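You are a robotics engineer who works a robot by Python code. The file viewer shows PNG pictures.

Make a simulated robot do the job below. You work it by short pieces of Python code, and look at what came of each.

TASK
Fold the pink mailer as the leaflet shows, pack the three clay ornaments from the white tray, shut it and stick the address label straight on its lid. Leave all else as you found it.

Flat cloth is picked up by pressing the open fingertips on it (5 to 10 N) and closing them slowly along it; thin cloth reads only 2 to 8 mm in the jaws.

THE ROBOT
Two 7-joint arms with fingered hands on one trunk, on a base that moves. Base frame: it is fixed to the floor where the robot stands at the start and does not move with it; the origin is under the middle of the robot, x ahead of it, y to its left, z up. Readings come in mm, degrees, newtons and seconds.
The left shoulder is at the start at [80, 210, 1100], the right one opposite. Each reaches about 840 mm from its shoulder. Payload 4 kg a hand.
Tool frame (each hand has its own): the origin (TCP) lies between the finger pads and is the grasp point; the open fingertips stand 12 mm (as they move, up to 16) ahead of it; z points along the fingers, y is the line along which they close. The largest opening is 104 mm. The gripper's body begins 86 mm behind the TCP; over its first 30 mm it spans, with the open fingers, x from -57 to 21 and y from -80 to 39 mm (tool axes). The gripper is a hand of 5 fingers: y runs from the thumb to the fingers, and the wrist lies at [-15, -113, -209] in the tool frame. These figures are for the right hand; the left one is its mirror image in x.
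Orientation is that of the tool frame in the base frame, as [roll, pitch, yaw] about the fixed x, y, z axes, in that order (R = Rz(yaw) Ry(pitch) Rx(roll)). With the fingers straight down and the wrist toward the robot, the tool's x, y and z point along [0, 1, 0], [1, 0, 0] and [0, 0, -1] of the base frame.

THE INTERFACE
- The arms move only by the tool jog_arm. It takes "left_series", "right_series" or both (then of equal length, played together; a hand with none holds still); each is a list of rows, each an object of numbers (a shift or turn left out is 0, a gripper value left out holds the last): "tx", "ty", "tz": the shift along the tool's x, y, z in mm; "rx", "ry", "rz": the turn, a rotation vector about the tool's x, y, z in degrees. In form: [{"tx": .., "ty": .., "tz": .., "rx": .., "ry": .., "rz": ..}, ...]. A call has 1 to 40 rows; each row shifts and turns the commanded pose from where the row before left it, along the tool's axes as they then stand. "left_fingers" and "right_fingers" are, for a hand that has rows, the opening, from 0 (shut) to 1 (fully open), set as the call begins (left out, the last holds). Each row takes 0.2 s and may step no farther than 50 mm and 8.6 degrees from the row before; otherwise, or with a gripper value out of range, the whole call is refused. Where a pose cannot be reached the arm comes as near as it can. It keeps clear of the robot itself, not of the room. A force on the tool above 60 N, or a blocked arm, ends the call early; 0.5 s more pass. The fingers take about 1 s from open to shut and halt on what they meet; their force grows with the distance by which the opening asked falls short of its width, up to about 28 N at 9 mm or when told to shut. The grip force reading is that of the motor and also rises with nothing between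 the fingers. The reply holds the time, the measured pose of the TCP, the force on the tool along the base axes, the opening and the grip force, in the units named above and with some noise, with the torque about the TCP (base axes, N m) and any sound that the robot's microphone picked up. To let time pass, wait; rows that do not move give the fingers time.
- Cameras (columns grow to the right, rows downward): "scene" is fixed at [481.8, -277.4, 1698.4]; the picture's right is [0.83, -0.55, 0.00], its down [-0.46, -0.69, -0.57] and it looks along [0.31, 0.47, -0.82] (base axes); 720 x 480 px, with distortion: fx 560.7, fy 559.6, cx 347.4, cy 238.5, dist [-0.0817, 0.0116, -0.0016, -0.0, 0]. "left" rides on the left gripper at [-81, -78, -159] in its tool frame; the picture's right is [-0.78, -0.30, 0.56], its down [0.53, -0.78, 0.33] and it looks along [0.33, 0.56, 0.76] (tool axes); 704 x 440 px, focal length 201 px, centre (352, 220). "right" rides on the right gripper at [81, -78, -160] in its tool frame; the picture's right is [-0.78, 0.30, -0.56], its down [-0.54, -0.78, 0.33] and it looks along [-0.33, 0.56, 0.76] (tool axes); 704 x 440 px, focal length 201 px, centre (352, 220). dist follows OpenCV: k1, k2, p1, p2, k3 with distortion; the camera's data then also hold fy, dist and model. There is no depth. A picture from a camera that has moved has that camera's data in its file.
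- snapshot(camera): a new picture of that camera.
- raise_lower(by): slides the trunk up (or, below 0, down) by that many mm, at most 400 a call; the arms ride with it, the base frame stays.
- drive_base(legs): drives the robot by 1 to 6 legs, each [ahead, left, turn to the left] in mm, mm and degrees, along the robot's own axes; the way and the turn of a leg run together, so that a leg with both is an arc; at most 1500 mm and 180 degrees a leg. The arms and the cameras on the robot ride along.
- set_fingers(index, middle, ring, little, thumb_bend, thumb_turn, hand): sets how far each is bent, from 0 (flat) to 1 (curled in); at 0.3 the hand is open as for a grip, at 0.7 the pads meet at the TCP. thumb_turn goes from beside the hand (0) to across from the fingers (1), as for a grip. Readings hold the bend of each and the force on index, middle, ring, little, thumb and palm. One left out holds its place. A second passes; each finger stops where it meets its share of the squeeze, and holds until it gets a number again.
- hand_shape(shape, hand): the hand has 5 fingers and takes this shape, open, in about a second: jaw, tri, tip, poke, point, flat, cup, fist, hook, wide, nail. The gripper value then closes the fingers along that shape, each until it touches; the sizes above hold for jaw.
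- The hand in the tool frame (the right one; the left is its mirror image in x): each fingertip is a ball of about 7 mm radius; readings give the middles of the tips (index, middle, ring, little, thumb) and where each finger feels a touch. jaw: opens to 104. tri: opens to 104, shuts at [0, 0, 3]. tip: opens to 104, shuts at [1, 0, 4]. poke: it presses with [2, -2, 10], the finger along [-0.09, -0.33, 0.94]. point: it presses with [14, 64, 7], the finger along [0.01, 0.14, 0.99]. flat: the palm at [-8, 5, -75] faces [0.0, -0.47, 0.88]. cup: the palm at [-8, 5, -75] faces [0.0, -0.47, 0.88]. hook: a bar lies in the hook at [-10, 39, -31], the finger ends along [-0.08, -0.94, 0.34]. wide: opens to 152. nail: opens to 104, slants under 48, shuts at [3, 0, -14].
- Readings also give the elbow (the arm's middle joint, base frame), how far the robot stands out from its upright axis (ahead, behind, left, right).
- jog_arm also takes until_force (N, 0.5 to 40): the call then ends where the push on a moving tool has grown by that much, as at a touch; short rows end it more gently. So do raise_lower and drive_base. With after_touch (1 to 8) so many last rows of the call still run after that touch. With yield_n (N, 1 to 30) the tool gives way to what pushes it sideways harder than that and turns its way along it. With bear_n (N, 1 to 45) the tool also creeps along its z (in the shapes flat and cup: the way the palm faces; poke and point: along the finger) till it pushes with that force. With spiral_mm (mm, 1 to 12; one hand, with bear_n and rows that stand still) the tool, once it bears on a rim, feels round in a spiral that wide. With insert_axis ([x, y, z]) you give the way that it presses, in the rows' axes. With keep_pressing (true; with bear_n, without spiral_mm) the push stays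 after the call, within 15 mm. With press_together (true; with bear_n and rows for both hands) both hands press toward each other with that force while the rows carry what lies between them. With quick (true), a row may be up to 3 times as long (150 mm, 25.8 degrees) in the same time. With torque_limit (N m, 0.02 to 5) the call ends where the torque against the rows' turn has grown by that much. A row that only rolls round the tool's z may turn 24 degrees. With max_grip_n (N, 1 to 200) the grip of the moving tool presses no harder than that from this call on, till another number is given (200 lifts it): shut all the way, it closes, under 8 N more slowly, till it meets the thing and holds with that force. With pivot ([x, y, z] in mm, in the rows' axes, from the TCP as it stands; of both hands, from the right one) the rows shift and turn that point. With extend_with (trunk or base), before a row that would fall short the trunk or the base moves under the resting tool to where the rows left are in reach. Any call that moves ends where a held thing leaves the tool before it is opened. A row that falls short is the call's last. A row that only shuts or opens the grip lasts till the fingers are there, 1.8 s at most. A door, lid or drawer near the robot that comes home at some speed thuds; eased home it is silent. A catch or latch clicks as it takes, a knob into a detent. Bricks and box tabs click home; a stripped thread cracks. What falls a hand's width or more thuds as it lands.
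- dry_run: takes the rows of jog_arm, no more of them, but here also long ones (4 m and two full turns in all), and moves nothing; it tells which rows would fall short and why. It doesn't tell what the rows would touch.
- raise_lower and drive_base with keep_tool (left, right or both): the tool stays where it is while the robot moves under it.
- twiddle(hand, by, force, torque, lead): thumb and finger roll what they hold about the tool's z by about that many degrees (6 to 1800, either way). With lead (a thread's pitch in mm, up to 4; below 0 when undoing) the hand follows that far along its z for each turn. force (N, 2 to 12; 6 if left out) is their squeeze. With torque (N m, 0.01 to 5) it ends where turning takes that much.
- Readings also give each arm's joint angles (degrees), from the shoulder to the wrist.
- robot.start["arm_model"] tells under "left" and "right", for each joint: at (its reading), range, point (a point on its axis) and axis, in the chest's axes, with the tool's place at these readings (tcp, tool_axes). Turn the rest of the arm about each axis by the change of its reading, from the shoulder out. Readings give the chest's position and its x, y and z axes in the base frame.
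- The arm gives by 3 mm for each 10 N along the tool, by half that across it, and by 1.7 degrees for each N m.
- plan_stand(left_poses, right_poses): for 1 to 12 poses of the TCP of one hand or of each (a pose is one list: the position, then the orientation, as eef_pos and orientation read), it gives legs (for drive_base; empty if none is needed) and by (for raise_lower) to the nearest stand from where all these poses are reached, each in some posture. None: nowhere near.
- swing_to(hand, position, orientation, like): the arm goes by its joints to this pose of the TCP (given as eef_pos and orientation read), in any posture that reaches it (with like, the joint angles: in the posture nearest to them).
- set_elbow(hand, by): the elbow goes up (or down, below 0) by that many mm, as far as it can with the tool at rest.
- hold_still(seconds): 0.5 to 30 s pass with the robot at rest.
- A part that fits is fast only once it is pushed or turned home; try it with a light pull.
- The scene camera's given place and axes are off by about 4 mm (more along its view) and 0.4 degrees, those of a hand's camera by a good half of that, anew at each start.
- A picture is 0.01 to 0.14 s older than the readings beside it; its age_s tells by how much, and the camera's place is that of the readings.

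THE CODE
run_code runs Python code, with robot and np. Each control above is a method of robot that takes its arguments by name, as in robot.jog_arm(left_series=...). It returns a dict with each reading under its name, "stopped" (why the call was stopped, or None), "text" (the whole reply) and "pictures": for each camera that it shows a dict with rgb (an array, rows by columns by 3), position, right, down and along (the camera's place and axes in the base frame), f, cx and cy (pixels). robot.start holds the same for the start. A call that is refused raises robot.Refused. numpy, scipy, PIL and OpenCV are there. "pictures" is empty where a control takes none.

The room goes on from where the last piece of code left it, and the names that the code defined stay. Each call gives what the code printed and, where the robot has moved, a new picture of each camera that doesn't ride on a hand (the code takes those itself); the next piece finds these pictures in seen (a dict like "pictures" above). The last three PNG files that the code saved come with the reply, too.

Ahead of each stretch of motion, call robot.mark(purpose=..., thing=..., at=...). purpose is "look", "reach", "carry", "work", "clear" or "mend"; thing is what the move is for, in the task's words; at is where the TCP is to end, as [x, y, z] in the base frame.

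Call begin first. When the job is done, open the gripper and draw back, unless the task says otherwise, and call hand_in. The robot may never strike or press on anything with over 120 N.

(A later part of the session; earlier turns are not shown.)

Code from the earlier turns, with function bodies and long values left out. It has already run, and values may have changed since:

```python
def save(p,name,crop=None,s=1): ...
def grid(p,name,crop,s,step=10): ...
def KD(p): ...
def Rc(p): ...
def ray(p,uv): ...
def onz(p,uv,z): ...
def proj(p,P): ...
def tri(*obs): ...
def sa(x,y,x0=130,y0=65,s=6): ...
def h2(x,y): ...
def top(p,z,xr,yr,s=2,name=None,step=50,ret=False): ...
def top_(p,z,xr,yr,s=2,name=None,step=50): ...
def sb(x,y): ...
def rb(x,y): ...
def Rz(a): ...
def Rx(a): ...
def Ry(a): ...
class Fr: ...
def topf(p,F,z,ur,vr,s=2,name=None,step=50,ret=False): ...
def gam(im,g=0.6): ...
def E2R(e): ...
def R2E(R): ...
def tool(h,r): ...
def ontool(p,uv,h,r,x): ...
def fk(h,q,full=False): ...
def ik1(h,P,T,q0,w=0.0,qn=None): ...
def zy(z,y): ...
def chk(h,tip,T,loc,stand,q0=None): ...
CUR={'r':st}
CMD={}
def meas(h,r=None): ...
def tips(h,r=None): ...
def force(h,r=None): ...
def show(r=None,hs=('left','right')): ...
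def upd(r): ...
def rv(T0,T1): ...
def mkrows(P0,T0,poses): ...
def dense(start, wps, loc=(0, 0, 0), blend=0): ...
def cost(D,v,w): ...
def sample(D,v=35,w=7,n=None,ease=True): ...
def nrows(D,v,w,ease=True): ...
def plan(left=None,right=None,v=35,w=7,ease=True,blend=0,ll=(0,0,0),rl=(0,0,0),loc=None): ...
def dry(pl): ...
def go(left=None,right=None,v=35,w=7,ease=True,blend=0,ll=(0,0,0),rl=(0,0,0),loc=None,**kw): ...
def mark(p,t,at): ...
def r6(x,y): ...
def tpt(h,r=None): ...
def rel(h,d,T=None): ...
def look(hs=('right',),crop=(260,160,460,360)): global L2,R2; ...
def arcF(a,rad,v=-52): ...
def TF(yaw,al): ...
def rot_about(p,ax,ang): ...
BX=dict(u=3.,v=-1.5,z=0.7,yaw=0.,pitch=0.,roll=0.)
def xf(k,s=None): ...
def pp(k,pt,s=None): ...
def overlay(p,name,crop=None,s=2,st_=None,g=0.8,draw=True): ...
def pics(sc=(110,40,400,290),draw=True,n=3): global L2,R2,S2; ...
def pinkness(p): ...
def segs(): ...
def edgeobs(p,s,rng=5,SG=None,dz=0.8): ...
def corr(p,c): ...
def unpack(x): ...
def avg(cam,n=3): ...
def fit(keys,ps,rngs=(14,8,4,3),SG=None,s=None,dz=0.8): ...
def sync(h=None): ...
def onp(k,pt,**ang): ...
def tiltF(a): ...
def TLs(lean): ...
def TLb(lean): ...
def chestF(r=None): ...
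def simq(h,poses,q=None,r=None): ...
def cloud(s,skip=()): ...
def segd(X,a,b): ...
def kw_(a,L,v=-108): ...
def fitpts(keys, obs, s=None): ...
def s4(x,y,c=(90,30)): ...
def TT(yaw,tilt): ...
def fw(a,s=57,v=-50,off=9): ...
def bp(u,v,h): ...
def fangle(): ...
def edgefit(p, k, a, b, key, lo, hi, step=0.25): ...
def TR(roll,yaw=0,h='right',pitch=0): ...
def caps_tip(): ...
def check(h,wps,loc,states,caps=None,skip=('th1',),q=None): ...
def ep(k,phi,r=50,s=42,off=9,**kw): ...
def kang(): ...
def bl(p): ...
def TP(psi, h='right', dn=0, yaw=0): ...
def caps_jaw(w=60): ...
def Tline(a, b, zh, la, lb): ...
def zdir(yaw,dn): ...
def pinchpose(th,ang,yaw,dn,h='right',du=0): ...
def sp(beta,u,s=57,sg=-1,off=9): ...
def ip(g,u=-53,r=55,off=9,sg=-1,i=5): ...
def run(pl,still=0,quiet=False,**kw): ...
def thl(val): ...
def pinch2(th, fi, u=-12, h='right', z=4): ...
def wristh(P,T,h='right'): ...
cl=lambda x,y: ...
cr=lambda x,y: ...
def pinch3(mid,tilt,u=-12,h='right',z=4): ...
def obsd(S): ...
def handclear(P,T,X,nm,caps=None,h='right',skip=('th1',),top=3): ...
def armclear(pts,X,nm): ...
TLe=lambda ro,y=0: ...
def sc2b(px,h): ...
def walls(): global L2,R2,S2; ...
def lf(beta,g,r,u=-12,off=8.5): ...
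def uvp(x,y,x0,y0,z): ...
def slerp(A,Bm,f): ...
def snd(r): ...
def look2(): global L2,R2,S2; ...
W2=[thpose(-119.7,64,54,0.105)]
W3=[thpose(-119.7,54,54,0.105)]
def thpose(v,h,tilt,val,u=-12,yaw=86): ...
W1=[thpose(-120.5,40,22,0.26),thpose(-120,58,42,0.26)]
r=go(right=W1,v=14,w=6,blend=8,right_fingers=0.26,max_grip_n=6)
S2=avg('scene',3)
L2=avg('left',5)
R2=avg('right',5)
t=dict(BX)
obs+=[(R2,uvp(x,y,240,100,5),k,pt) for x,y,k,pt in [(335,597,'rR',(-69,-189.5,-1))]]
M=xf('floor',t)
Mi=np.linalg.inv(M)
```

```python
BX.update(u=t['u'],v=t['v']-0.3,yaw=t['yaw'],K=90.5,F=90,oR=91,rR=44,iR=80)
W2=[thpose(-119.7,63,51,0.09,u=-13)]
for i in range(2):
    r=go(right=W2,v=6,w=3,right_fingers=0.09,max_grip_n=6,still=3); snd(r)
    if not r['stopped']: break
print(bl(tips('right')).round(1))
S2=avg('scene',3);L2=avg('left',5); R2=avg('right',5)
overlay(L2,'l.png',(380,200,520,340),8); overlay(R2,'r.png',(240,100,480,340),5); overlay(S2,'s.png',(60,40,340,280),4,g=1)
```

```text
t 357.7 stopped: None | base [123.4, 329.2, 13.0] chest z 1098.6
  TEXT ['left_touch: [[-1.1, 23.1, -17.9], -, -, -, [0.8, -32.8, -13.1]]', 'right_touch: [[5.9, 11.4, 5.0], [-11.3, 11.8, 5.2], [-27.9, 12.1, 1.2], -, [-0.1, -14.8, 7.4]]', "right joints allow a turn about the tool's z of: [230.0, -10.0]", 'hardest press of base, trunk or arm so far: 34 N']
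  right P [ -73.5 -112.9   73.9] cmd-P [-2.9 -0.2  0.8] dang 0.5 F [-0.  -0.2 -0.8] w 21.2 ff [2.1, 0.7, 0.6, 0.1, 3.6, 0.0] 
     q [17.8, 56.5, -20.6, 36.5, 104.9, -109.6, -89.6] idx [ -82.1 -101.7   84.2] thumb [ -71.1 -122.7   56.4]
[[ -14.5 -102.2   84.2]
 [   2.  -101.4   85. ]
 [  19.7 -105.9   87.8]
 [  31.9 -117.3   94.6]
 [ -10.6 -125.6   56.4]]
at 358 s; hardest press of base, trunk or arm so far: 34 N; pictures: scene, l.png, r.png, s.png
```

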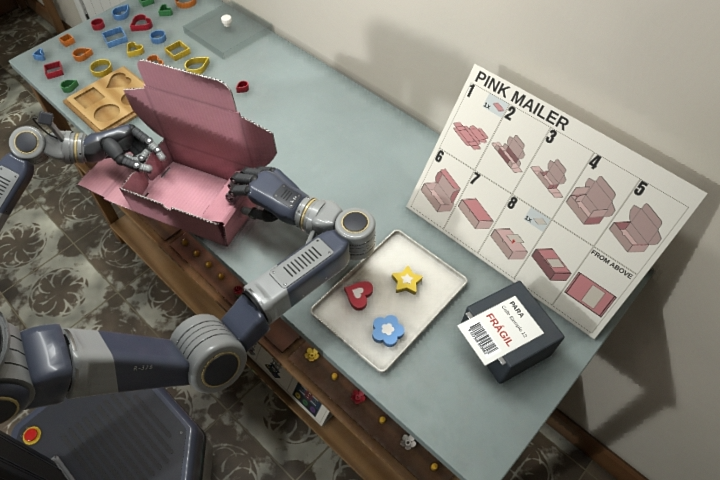

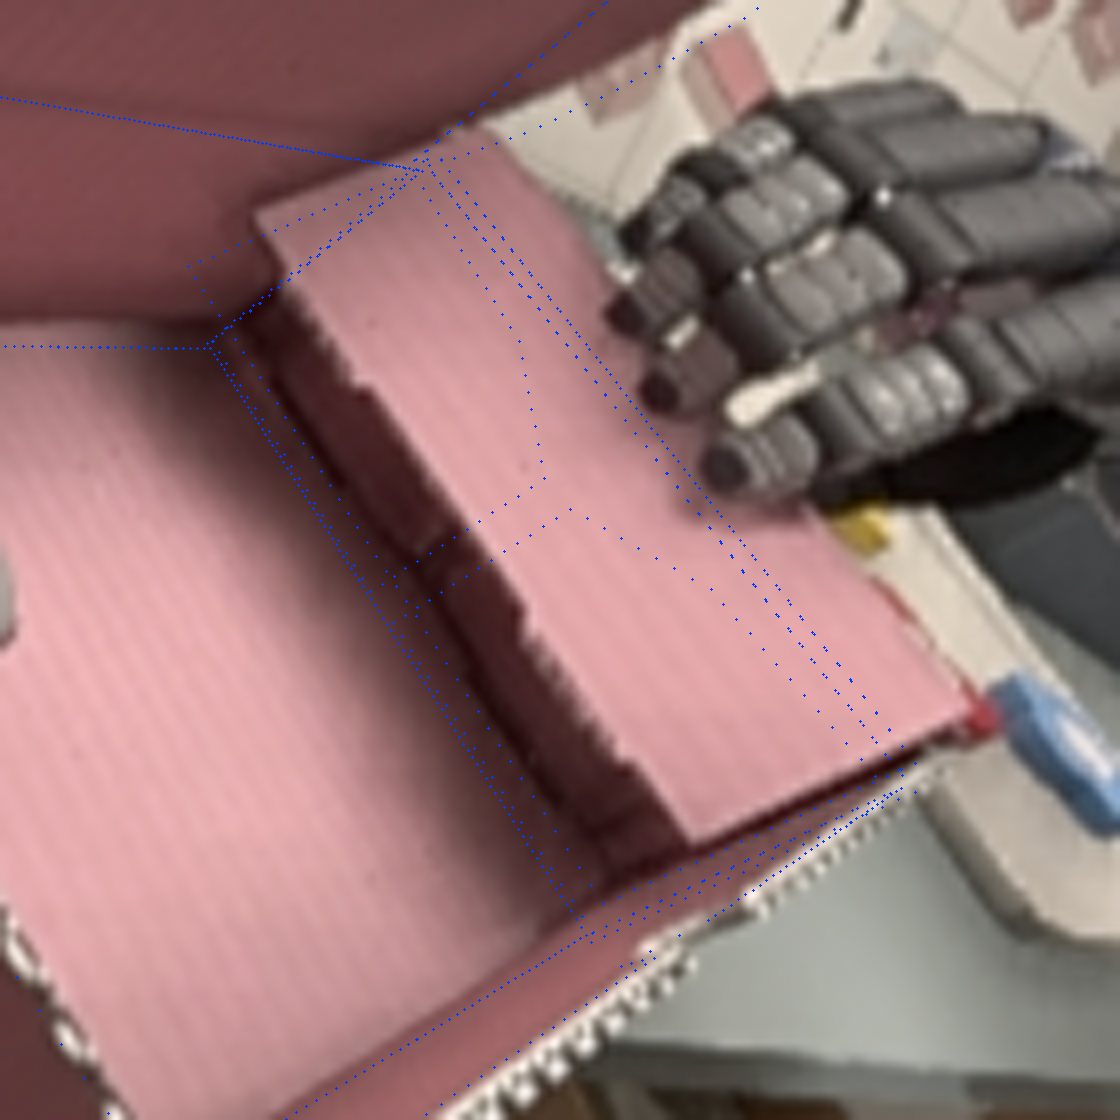

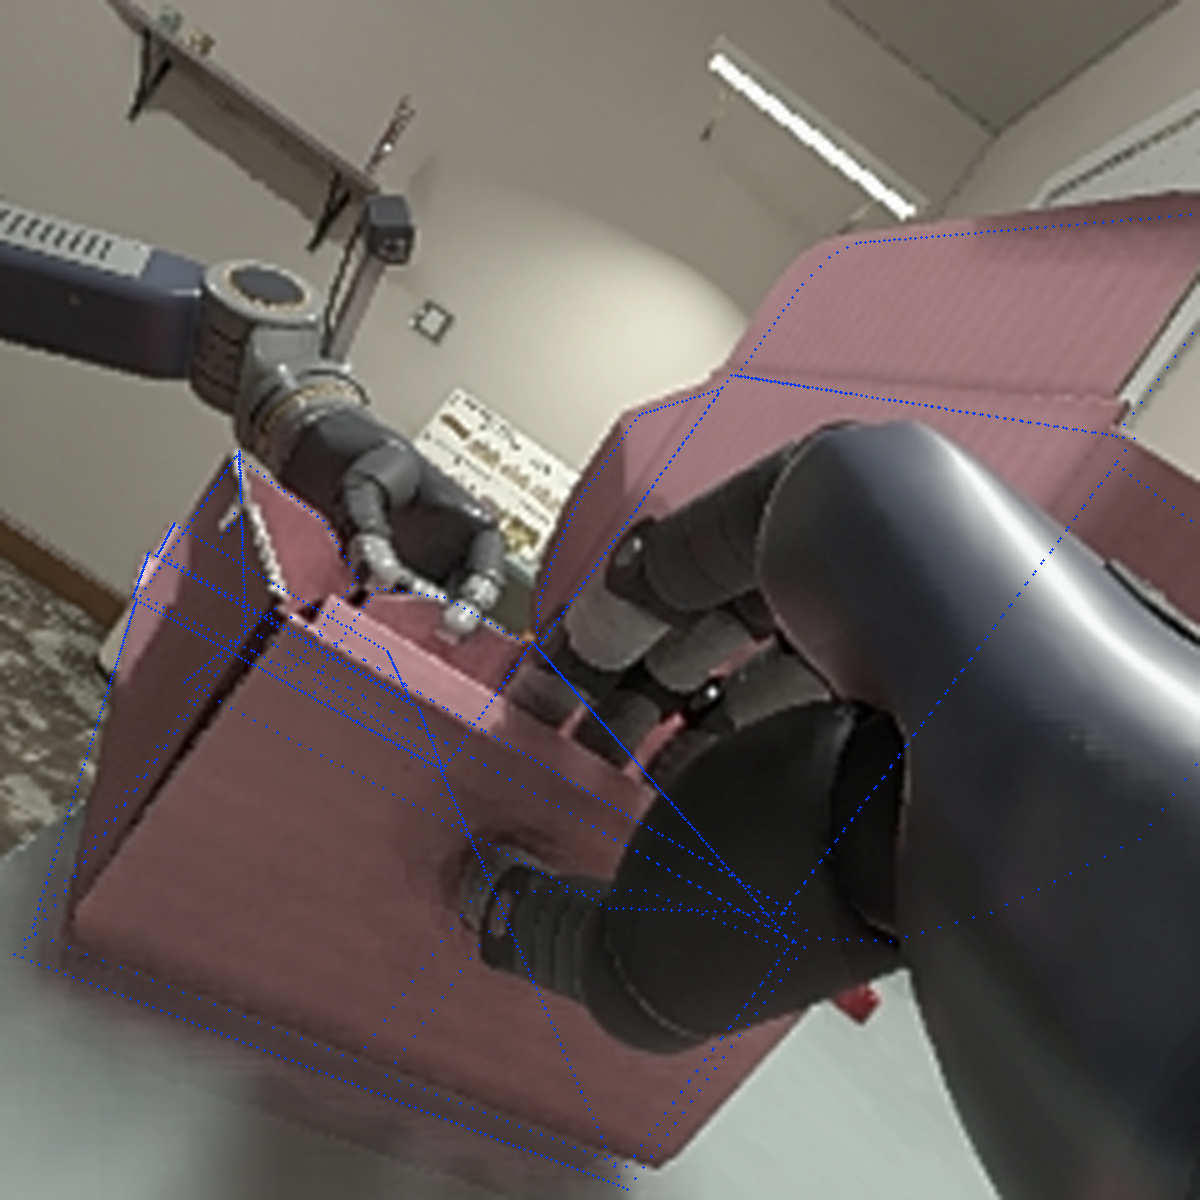

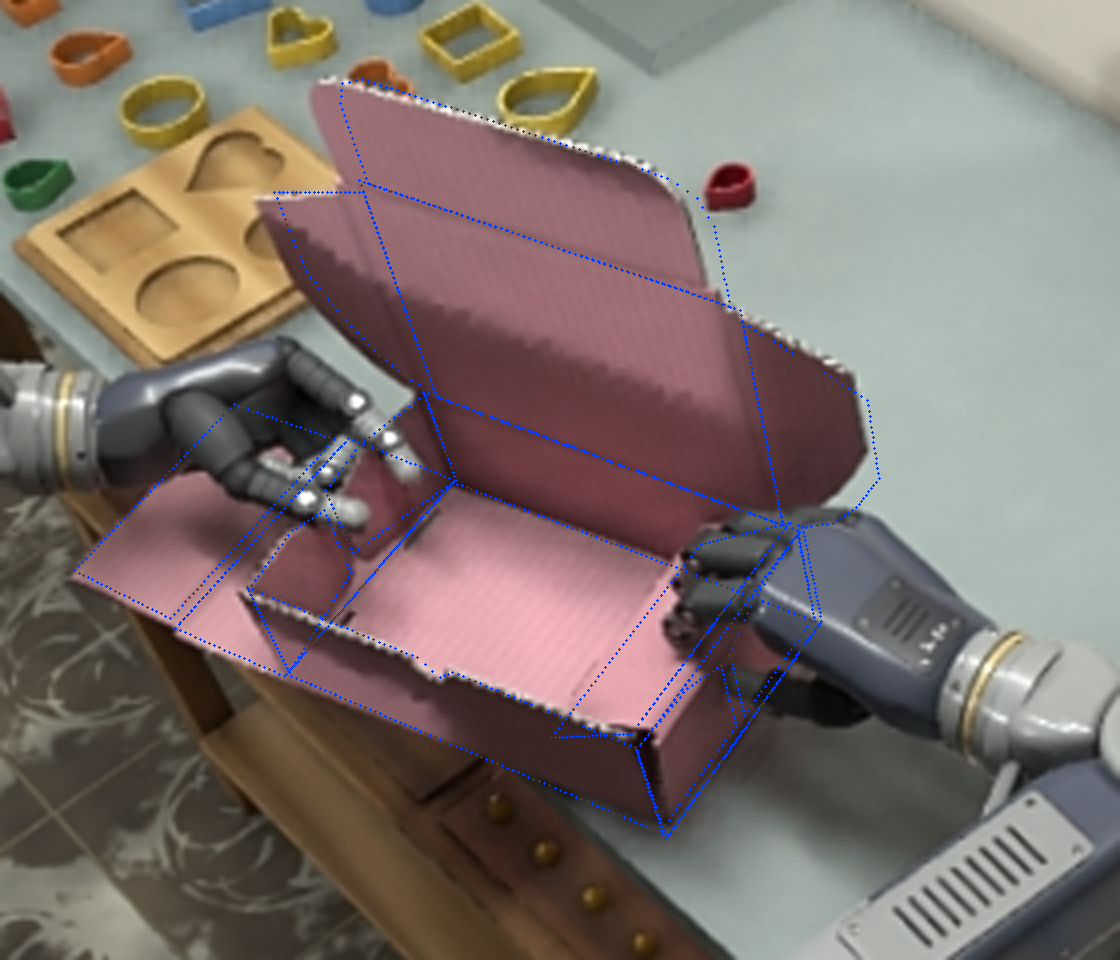

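```python
t.update(roll=-2.5,z=6,oR=80)
obs=[(R2,uvp(x,y,240,100,5),k,pt) for x,y,k,pt in [(72,920,'oR',(-73,-113,-1)),(288,613,'oR',(-73,-183,-1)),(657,1167,'oR',(73,-113,-1)),(237,460,'F',(-140.5,110)),(282,596,'F',(-140.5,-110)),(530,637,'K',(140.5,106)),(623,412,'wL',(252,162)),(1128,400,'lid',(280,-102)),(332,596,'rR',(-69,-189.5,-1))]]
obs+=[(L2,uvp(x,y,380,200,8),k,pt) for x,y,k,pt in [(20,322,'floor',((70.5,-100,1),(70.5,100,1))),(253,212,'iR',(66,-256,-1)),(697,842,'iR',(-66,-256,-1)),(972,708,'iR',(-69,-189.5,-1)),(487,128,'iR',(69,-189.5,-1))]]
obs+=[(S2,uvp(x,y,60,40,4),k,pt) for x,y,k,pt in [(257,203,'wL',(252,162)),(717,290,'lid',(280,-102)),(852,378,'wR',(252,-162)),(668,822,'oR',(-73,-113,-1)),(240,596,'F',(-140.5,110))]]
fitpts(['u','v','z','yaw','roll','pitch','K','F','oR','rR','iR'],obs,s=t)
M=xf('floor',t); Mi=np.linalg.inv(M)
print((tips('right')@Mi[:3,:3].T+Mi[:3,3]).round(1))
Mo=np.linalg.inv(xf('oR',t)); print('in outer wall frame',(tips('right')@Mo[:3,:3].T+Mo[:3,3]).round(1))
Mo=np.linalg.inv(xf('iR',t)); print('in inner wall frame',(tips('right')@Mo[:3,:3].T+Mo[:3,3]).round(1))
print('crease2',pp('rR',(0,-189.5),t)@Mi[:3,:3].T+Mi[:3,3], 'left hinge',pp('floor',(0,113),t))
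```

```text
fitpts {'u': -98.7, 'v': -0.1, 'z': 5.4, 'yaw': 19.1, 'roll': -2.5, 'pitch': -0.1, 'K': 91.7, 'F': 88.7, 'oR': 80.0, 'rR': 48.7, 'iR': 77.5} res [-2.5  1.4  0.8  0.7  0.9 -0.7 -0.3 -2.1  0.4 -1.   0.1  0.9 -0.   0.1 -1.4  0.3 -0.3 -0.6  0.2 -0.1 -0.2 -0.3 -0.5 -0.1  0.1 -0.  -0.5  0.1 -1.2  0.1  0.2 -0.8 -0.7
  0.8  0.5  0.8 -1.8]
[[ -17.7 -104.7   74.3]
 [  -1.1 -104.2   75.1]
 [  16.5 -109.    77.8]
 [  28.5 -120.8   84.1]
 [ -14.1 -126.9   45.5]]
in outer wall frame [[ -17.7 -184.7   21.1]
 [  -1.1 -185.5   21.8]
 [  16.5 -188.9   17.4]
 [  28.5 -197.2    6.9]
 [ -14.1 -160.2   -5.8]]
in inner wall frame [[ -17.7 -204.1   -7.5]
 [  -1.1 -204.2   -8.5]
 [  16.5 -198.7   -8.7]
 [  28.5 -185.3   -9.2]
 [ -14.1 -196.9   28.1]]
crease2 [   0.  -121.1   74. ] left hinge [-135.6  106.6    0.6]
at 358 s; hardest press of base, trunk or arm so far: 34 N; pictures: none, as the robot has not moved
```

```python
sync('right')
hinge=pp('floor',(0,113),t)
BX.update(t); BX.update(z=0.9,roll=0,pitch=0,oR=91)
d=hinge-pp('floor',(0,113)); BX['u']+=d[0]; BX['v']+=d[1]
G=xf('oR',BX)@np.linalg.inv(xf('oR',t)); P,T=CMD['right']
A=(G[:3,:3]@P+G[:3,3]+[0,0,-1],G[:3,:3]@T); print(bl(A[0]+np.array(CUR['r']['right_fingertips'])@A[1].T).round(0))
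Wb=[A,thpose(-120,42,28,0.22,u=-7,yaw=88),thpose(-120,30,14,0.22,u=0,yaw=89)]
check('right',Wb,(0,0,0),[dict(rR=48,iR=78),dict(rR=55,iR=88),dict(rR=62,iR=98)],caps=caps_jaw(19),skip=('th1','ix1','mi1','ri1'))
mark('mend','pink mailer: stand the right wall upright and roll its inner wall down again',Wb[-1][0])
r=go(right=[A],v=7,w=4,right_fingers=0.245,max_grip_n=10,quiet=True); snd(r); print(r['right_finger forces'],force('right'),r['left_finger forces'])
if not r['stopped']:
    r=go(right=Wb[1:],v=9,w=5,blend=6); snd(r)
print(bl(tips('right')).round(1))
S2=avg('scene',3);L2=avg('left',5); R2=avg('right',5)
BX.update(rR=60,iR=95)
overlay(L2,'l.png',(380,200,520,340),8); overlay(R2,'r.png',(240,100,480,340),5); overlay(S2,'s.png',(60,40,340,280),4,g=1)
```

```text
[[ -18.  -91.   71.]
 [  -1.  -90.   72.]
 [  17.  -94.   76.]
 [  28. -105.   84.]
 [ -14. -118.   47.]]
[ -77. -104.   63.] [  18.   56.  -24.   42.  100. -106.  -88.] e0 | li1-iR 4 mi2-iR 12 ix2-rR 13 | wh-tray 71, wr-wR 77
[ -70. -102.   55.] [  16.   61.  -30.   44.   93. -106.  -86.] e0 | li1-iR 1 ri2-rR 10 mi2-iR 10 | wr-wR 50, wh-wR 91
[-65. -97.  39.] [  15.   63.  -35.   48.   85. -104.  -83.] e0 | li1-iR 4 th2-oR 8 kn-wR 9 | wr-wR 20, wh-wR 54
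[0.8, 0.1, 0.0, 0.1, 2.4, 0.1] [ 0.  -2.1  1.3] [1.5, 0.1, 0.0, 0.0, 1.4, 0.0]
t 360.7 stopped: None | base [123.3, 329.2, 13.0] chest z 1097.2
  TEXT ['left_touch: [[-1.0, 23.5, -18.6], [9.4, -5.5, -19.1], -, -, [1.2, -32.3, -13.9]]', 'right_touch: [[6.4, 18.9, 5.7], [-13.7, 20.7, 10.4], [-28.9, 15.4, 3.2], -, [0.3, -15.4, 3.6]]', "right joints allow a turn about the tool's z of: [150.0, -30.0]", 'hardest press of base, trunk or arm so far: 34 N']
  right P [-67.9 -94.4  49.6] cmd-P [  3.1  -2.9 -10.1] dang 1.6 F [-6.   4.2 17.3] w 29.2 ff [6.2, 9.1, 2.0, 0.1, 0.9, 0.0] 
     q [14.8, 63.3, -33.4, 48.4, 84.9, -105.1, -83.5] idx [-81.2 -74.6  51.9] thumb [ -61.2 -112.    42.5]
[[  -7.8  -76.    51.9]
 [   8.7  -75.8   52.1]
 [  26.2  -78.5   55.6]
 [  39.2  -81.6   68. ]
 [  -1.2 -117.9   42.5]]
at 361 s; hardest press of base, trunk or arm so far: 34 N; pictures: scene, l.png, r.png, s.png
```

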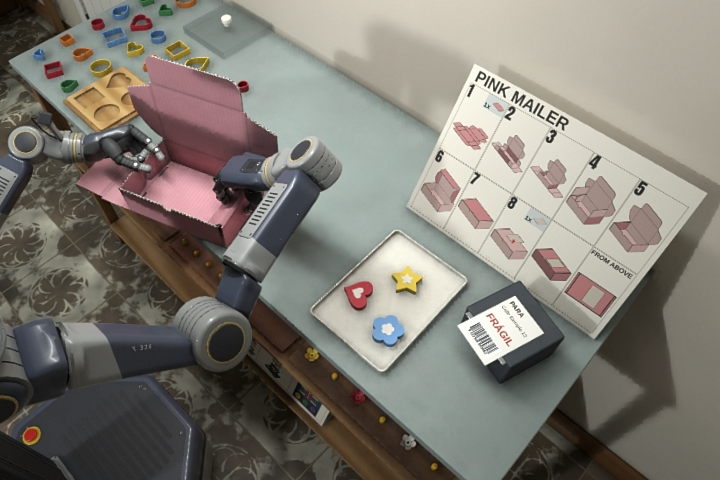

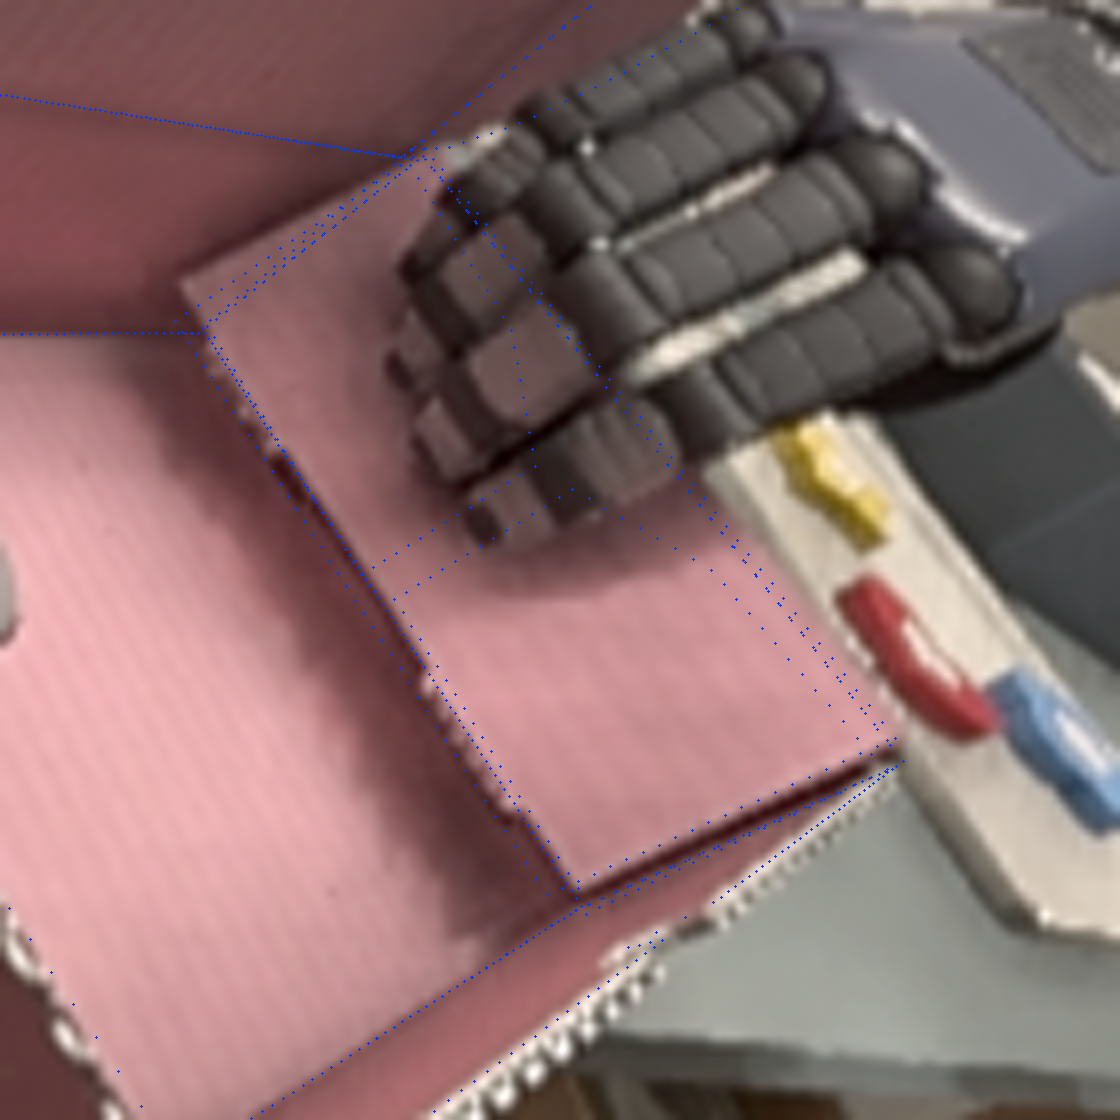

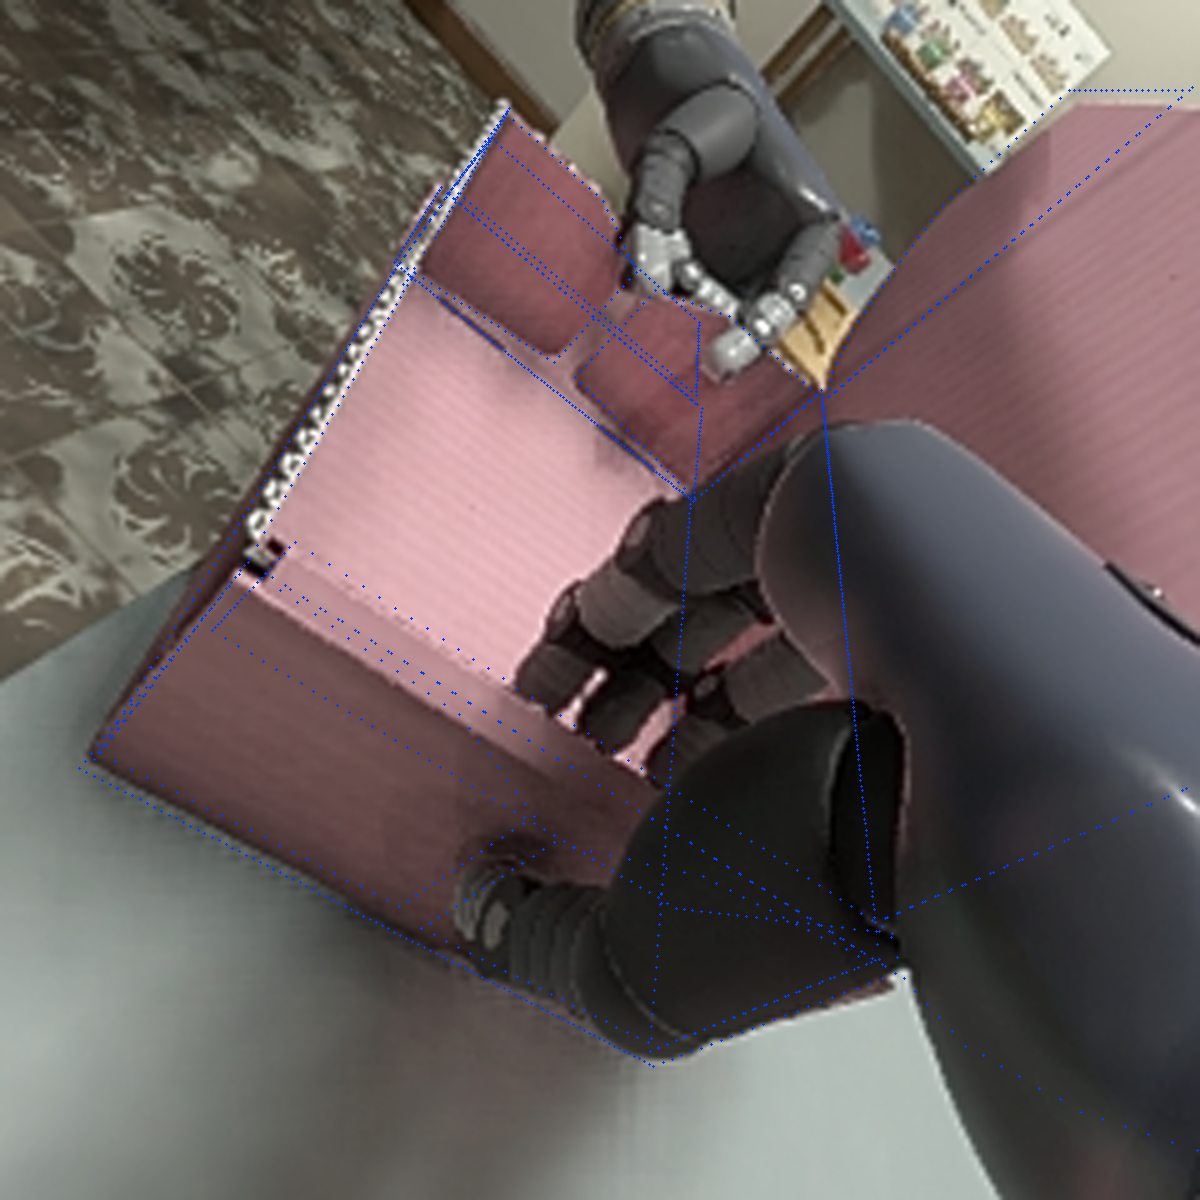

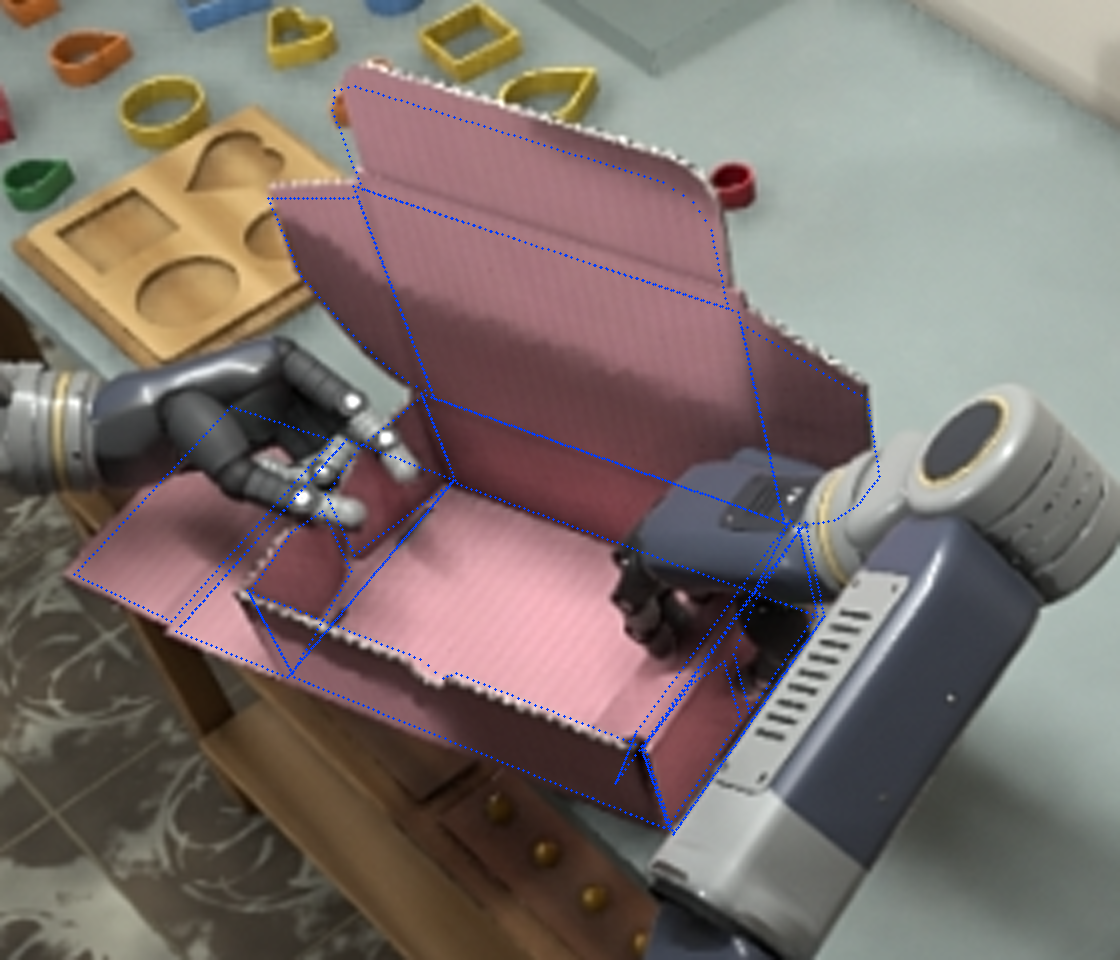

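```python
t=dict(BX); t.update(K=89,oR=88,rR=55,iR=85)
obs=[(R2,uvp(x,y,240,100,5),k,pt) for x,y,k,pt in [(88,757,'oR',(-73,-113,-1)),(235,574,'oR',(-73,-183,-1)),(503,103,'F',(-140.5,110)),(822,390,'K',(140.5,106)),(1070,103,'wL',(252,162)),(290,543,'rR',(-69,-189.5,-1)),(400,925,'oR',((-73,-113,-1),(73,-113,-1))),(480,735,'oR',((-73,-183,-1),(73,-183,-1))),(262,520,'F',((-140.5,-110),(-140.5,110)))]]
obs+=[(L2,uvp(x,y,380,200,8),k,pt) for x,y,k,pt in [(20,340,'floor',((70.5,-100,1),(70.5,100,1))),(180,290,'iR',(66,-256,-1)),(578,893,'iR',(-66,-256,-1)),(900,740,'iR',(-69,-189.5,-1))]]
obs+=[(S2,uvp(x,y,60,40,4),k,pt) for x,y,k,pt in [(272,187,'wL',(252,162)),(740,289,'lid',(280,-102)),(868,385,'wR',(252,-162)),(670,830,'oR',(-73,-113,-1)),(240,596,'F',(-140.5,110)),(66,575,'iL',(-66,256))]]
fitpts(['u','v','yaw','K','F','oR','rR','iR'],obs,s=t)
M=xf('floor',t); Mi=np.linalg.inv(M)
print((tips('right')@Mi[:3,:3].T+Mi[:3,3]).round(1)); print((tips('left')@Mi[:3,:3].T+Mi[:3,3]).round(1))
print('crease2',pp('rR',(0,-189.5),t)@Mi[:3,:3].T+Mi[:3,3])
overlay(R2,'r.png',(265,185,335,245),16,draw=False); overlay(L2,'l.png',(440,270,510,330),16,draw=False,g=0.6); overlay(S2,'s.png',(195,205,245,255),20,g=1,draw=False)
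```

```text
fitpts {'u': -101.3, 'v': 3.0, 'yaw': 19.5, 'K': 88.8, 'F': 88.2, 'oR': 86.3, 'rR': 61.3, 'iR': 78.1} res [-1.1  0.   0.3  0.4  0.3 -0.9  0.4  0.6  1.7 -0.5 -0.4  1.2  0.7  1.4 -0.  -0.1 -0.7 -0.4 -0.3  0.   0.6 -0.3 -0.6  0.1  0.3  1.4  0.1 -0.4 -0.4  1.  -0.3 -0.8 -0.1
  0.5]
[[  -6.9  -79.8   51. ]
 [   9.6  -79.8   51.2]
 [  27.   -82.6   54.7]
 [  40.   -85.8   67.1]
 [  -0.6 -121.7   41.6]]
[[ 31.2  88.5  60.5]
 [  2.3 140.7  59.6]
 [ 11.6 163.6  51. ]
 [ 13.4 172.   41.2]
 [ -4.6  96.4  62.5]]
crease2 [   0.  -112.    73.3]
at 361 s; hardest press of base, trunk or arm so far: 34 N; pictures: r.png, l.png, s.png
```

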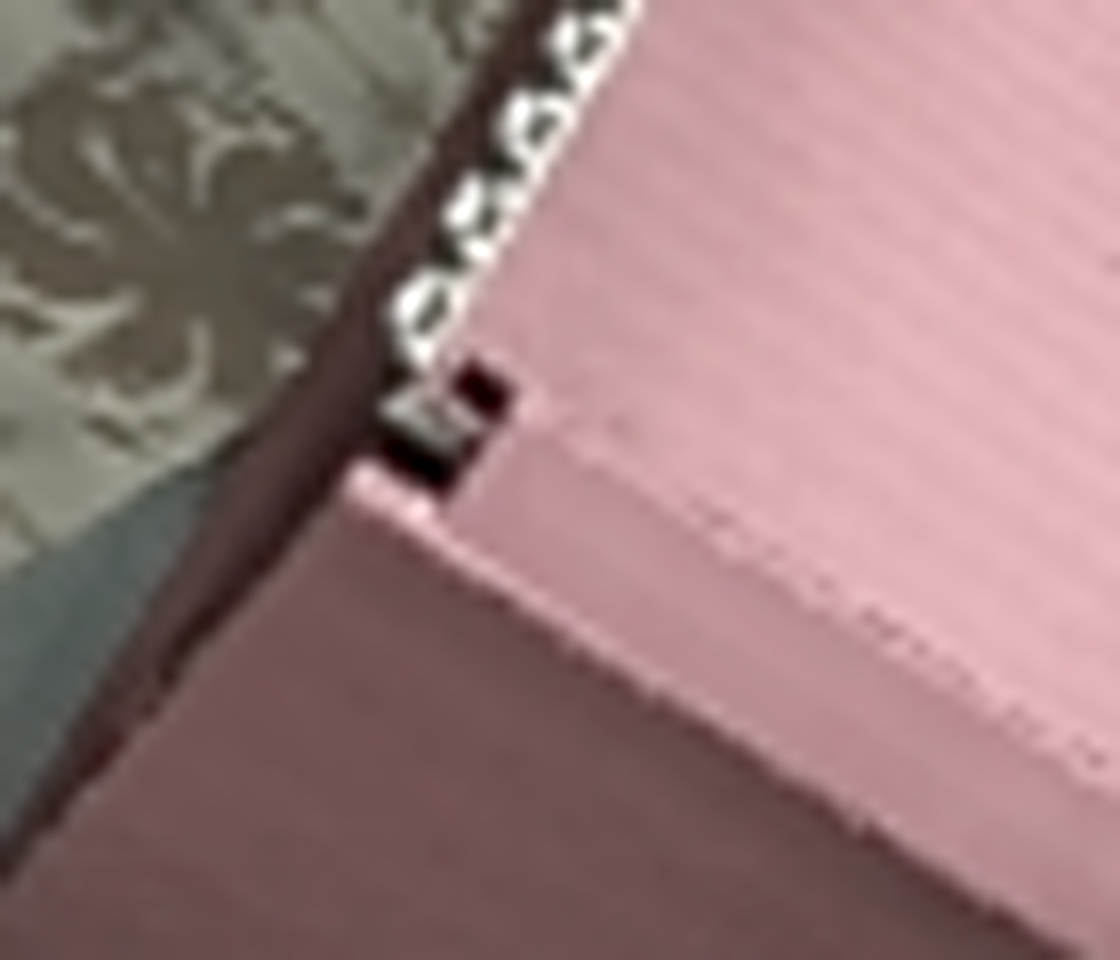

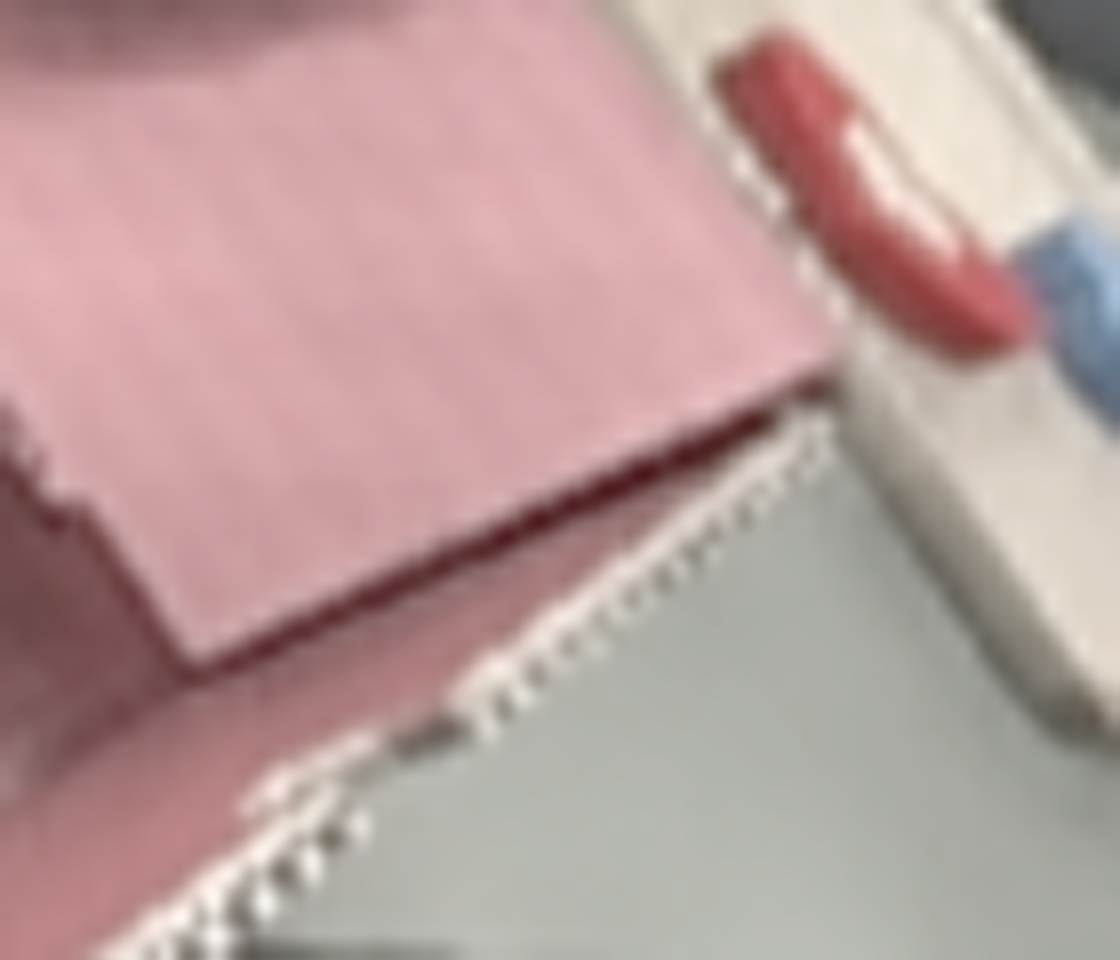

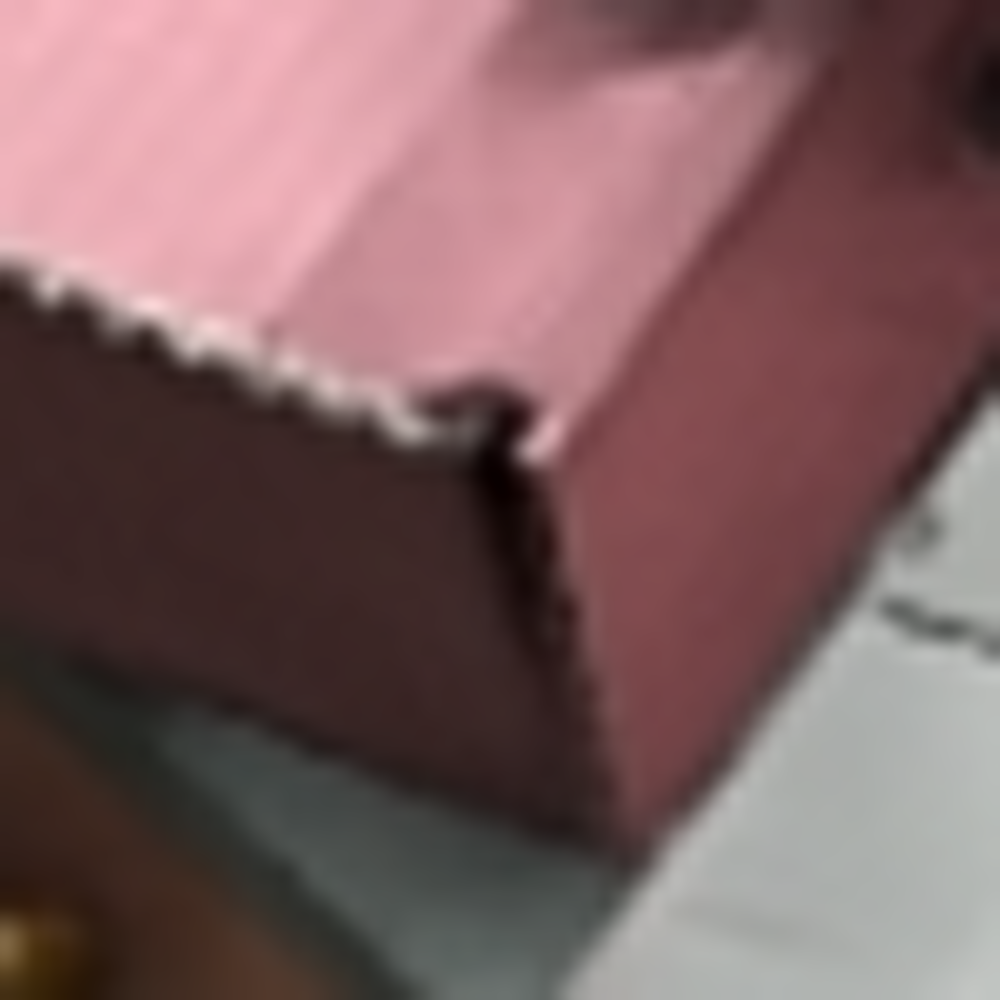

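```python
BX.update(t)
PL,TL=CMD['left']; P,T=CMD['right']; Pm,Tm=meas('right')
ex=Rz(BX['yaw'])
r=go(left=[(PL+[0,0,-2.5],TL)],right=[(Pm+[0,0,5],T)],v=8,quiet=True); snd(r); print(r['left_finger forces'],r['right_finger forces'],force('right'))
sync('right'); th=bl(tips('right'))[4]; print(th)
P,T=CMD['right']
r=go(right=[(P+ex@[0,-118.3-th[1],-2],T)],v=4,quiet=True); snd(r); print(r['left_finger forces'],r['right_finger forces'],force('right'),bl(tips('right'))[4])
P,T=CMD['right']
r=go(right=[(P+ex@[0,0,-16],T)],v=6,until_force=5); snd(r)
print(bl(tips('right')).round(1))
S2=avg('scene',3);L2=avg('left',5); R2=avg('right',5)
BX.update(oR=91,rR=65,iR=92)
overlay(L2,'l.png',(380,200,520,340),8); overlay(R2,'r.png',(240,100,480,340),5)
```

```text
[5.5, 1.0, 0.1, 0.0, 2.6, 0.0] [1.9, 3.2, 0.0, 0.0, 2.8, 0.1] [-0.7  2.4  0.2]
[  -0.5 -126.7   44.8]
[3.2, 0.5, 0.0, 0.0, 2.1, 0.1] [1.2, 3.1, 0.0, 0.0, 6.7, 0.0] [-0.5 -3.7  1. ] [  -2.5 -117.3   45.4]
t 364.0 stopped: stopped in row 3 (right hand): the force on the tool changed by as much as was asked; the commanded pose now lies on the row's line, as far along as the tool got | base [123.4, 329.2, 13.0] chest z 1096.6
  TEXT ['left_touch: [[-2.0, 23.4, -23.0], [7.9, 23.4, -22.6], -, -, [0.6, -33.1, -16.0]]', 'right_touch: [[5.7, 16.1, 6.7], [-12.5, 18.5, 9.7], -, -, [0.1, -14.9, 3.9]]', "right joints allow a turn about the tool's z of: [240.0, -40.0]", 'hardest press of base, trunk or arm so far: 34 N', "stopped in row 3 (right hand): the force on the tool changed by as much as was asked; the commanded pose now lies on the row's line, as far along as the tool got"]
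  right P [-71.5 -88.7  52.5] cmd-P [  0.7   0.4 -15.6] dang 0.1 F [-0.5 -1.8  1.2] w 25.1 ff [2.1, 3.7, 0.1, 0.0, 6.7, 0.0] 
     q [15.0, 63.2, -34.8, 51.2, 85.7, -104.4, -80.3] idx [-83.4 -69.8  53.6] thumb [ -65.9 -106.7   44.5]
!! stopped: stopped in row 3 (right hand): the force on the tool changed by as much as was asked; the commanded pose now lies on the row's line, as far along as the tool got
  >> ["stopped in row 3 (right hand): the force on the tool changed by as much as was asked; the commanded pose now lies on the row's line, as far along as the tool got"]
[[  -7.5  -74.6   53.6]
 [   9.3  -75.1   53.8]
 [  26.2  -77.8   58. ]
 [  38.8  -79.3   70.3]
 [  -3.2 -115.2   44.5]]
at 364 s; hardest press of base, trunk or arm so far: 34 N; pictures: scene, l.png, r.png
```

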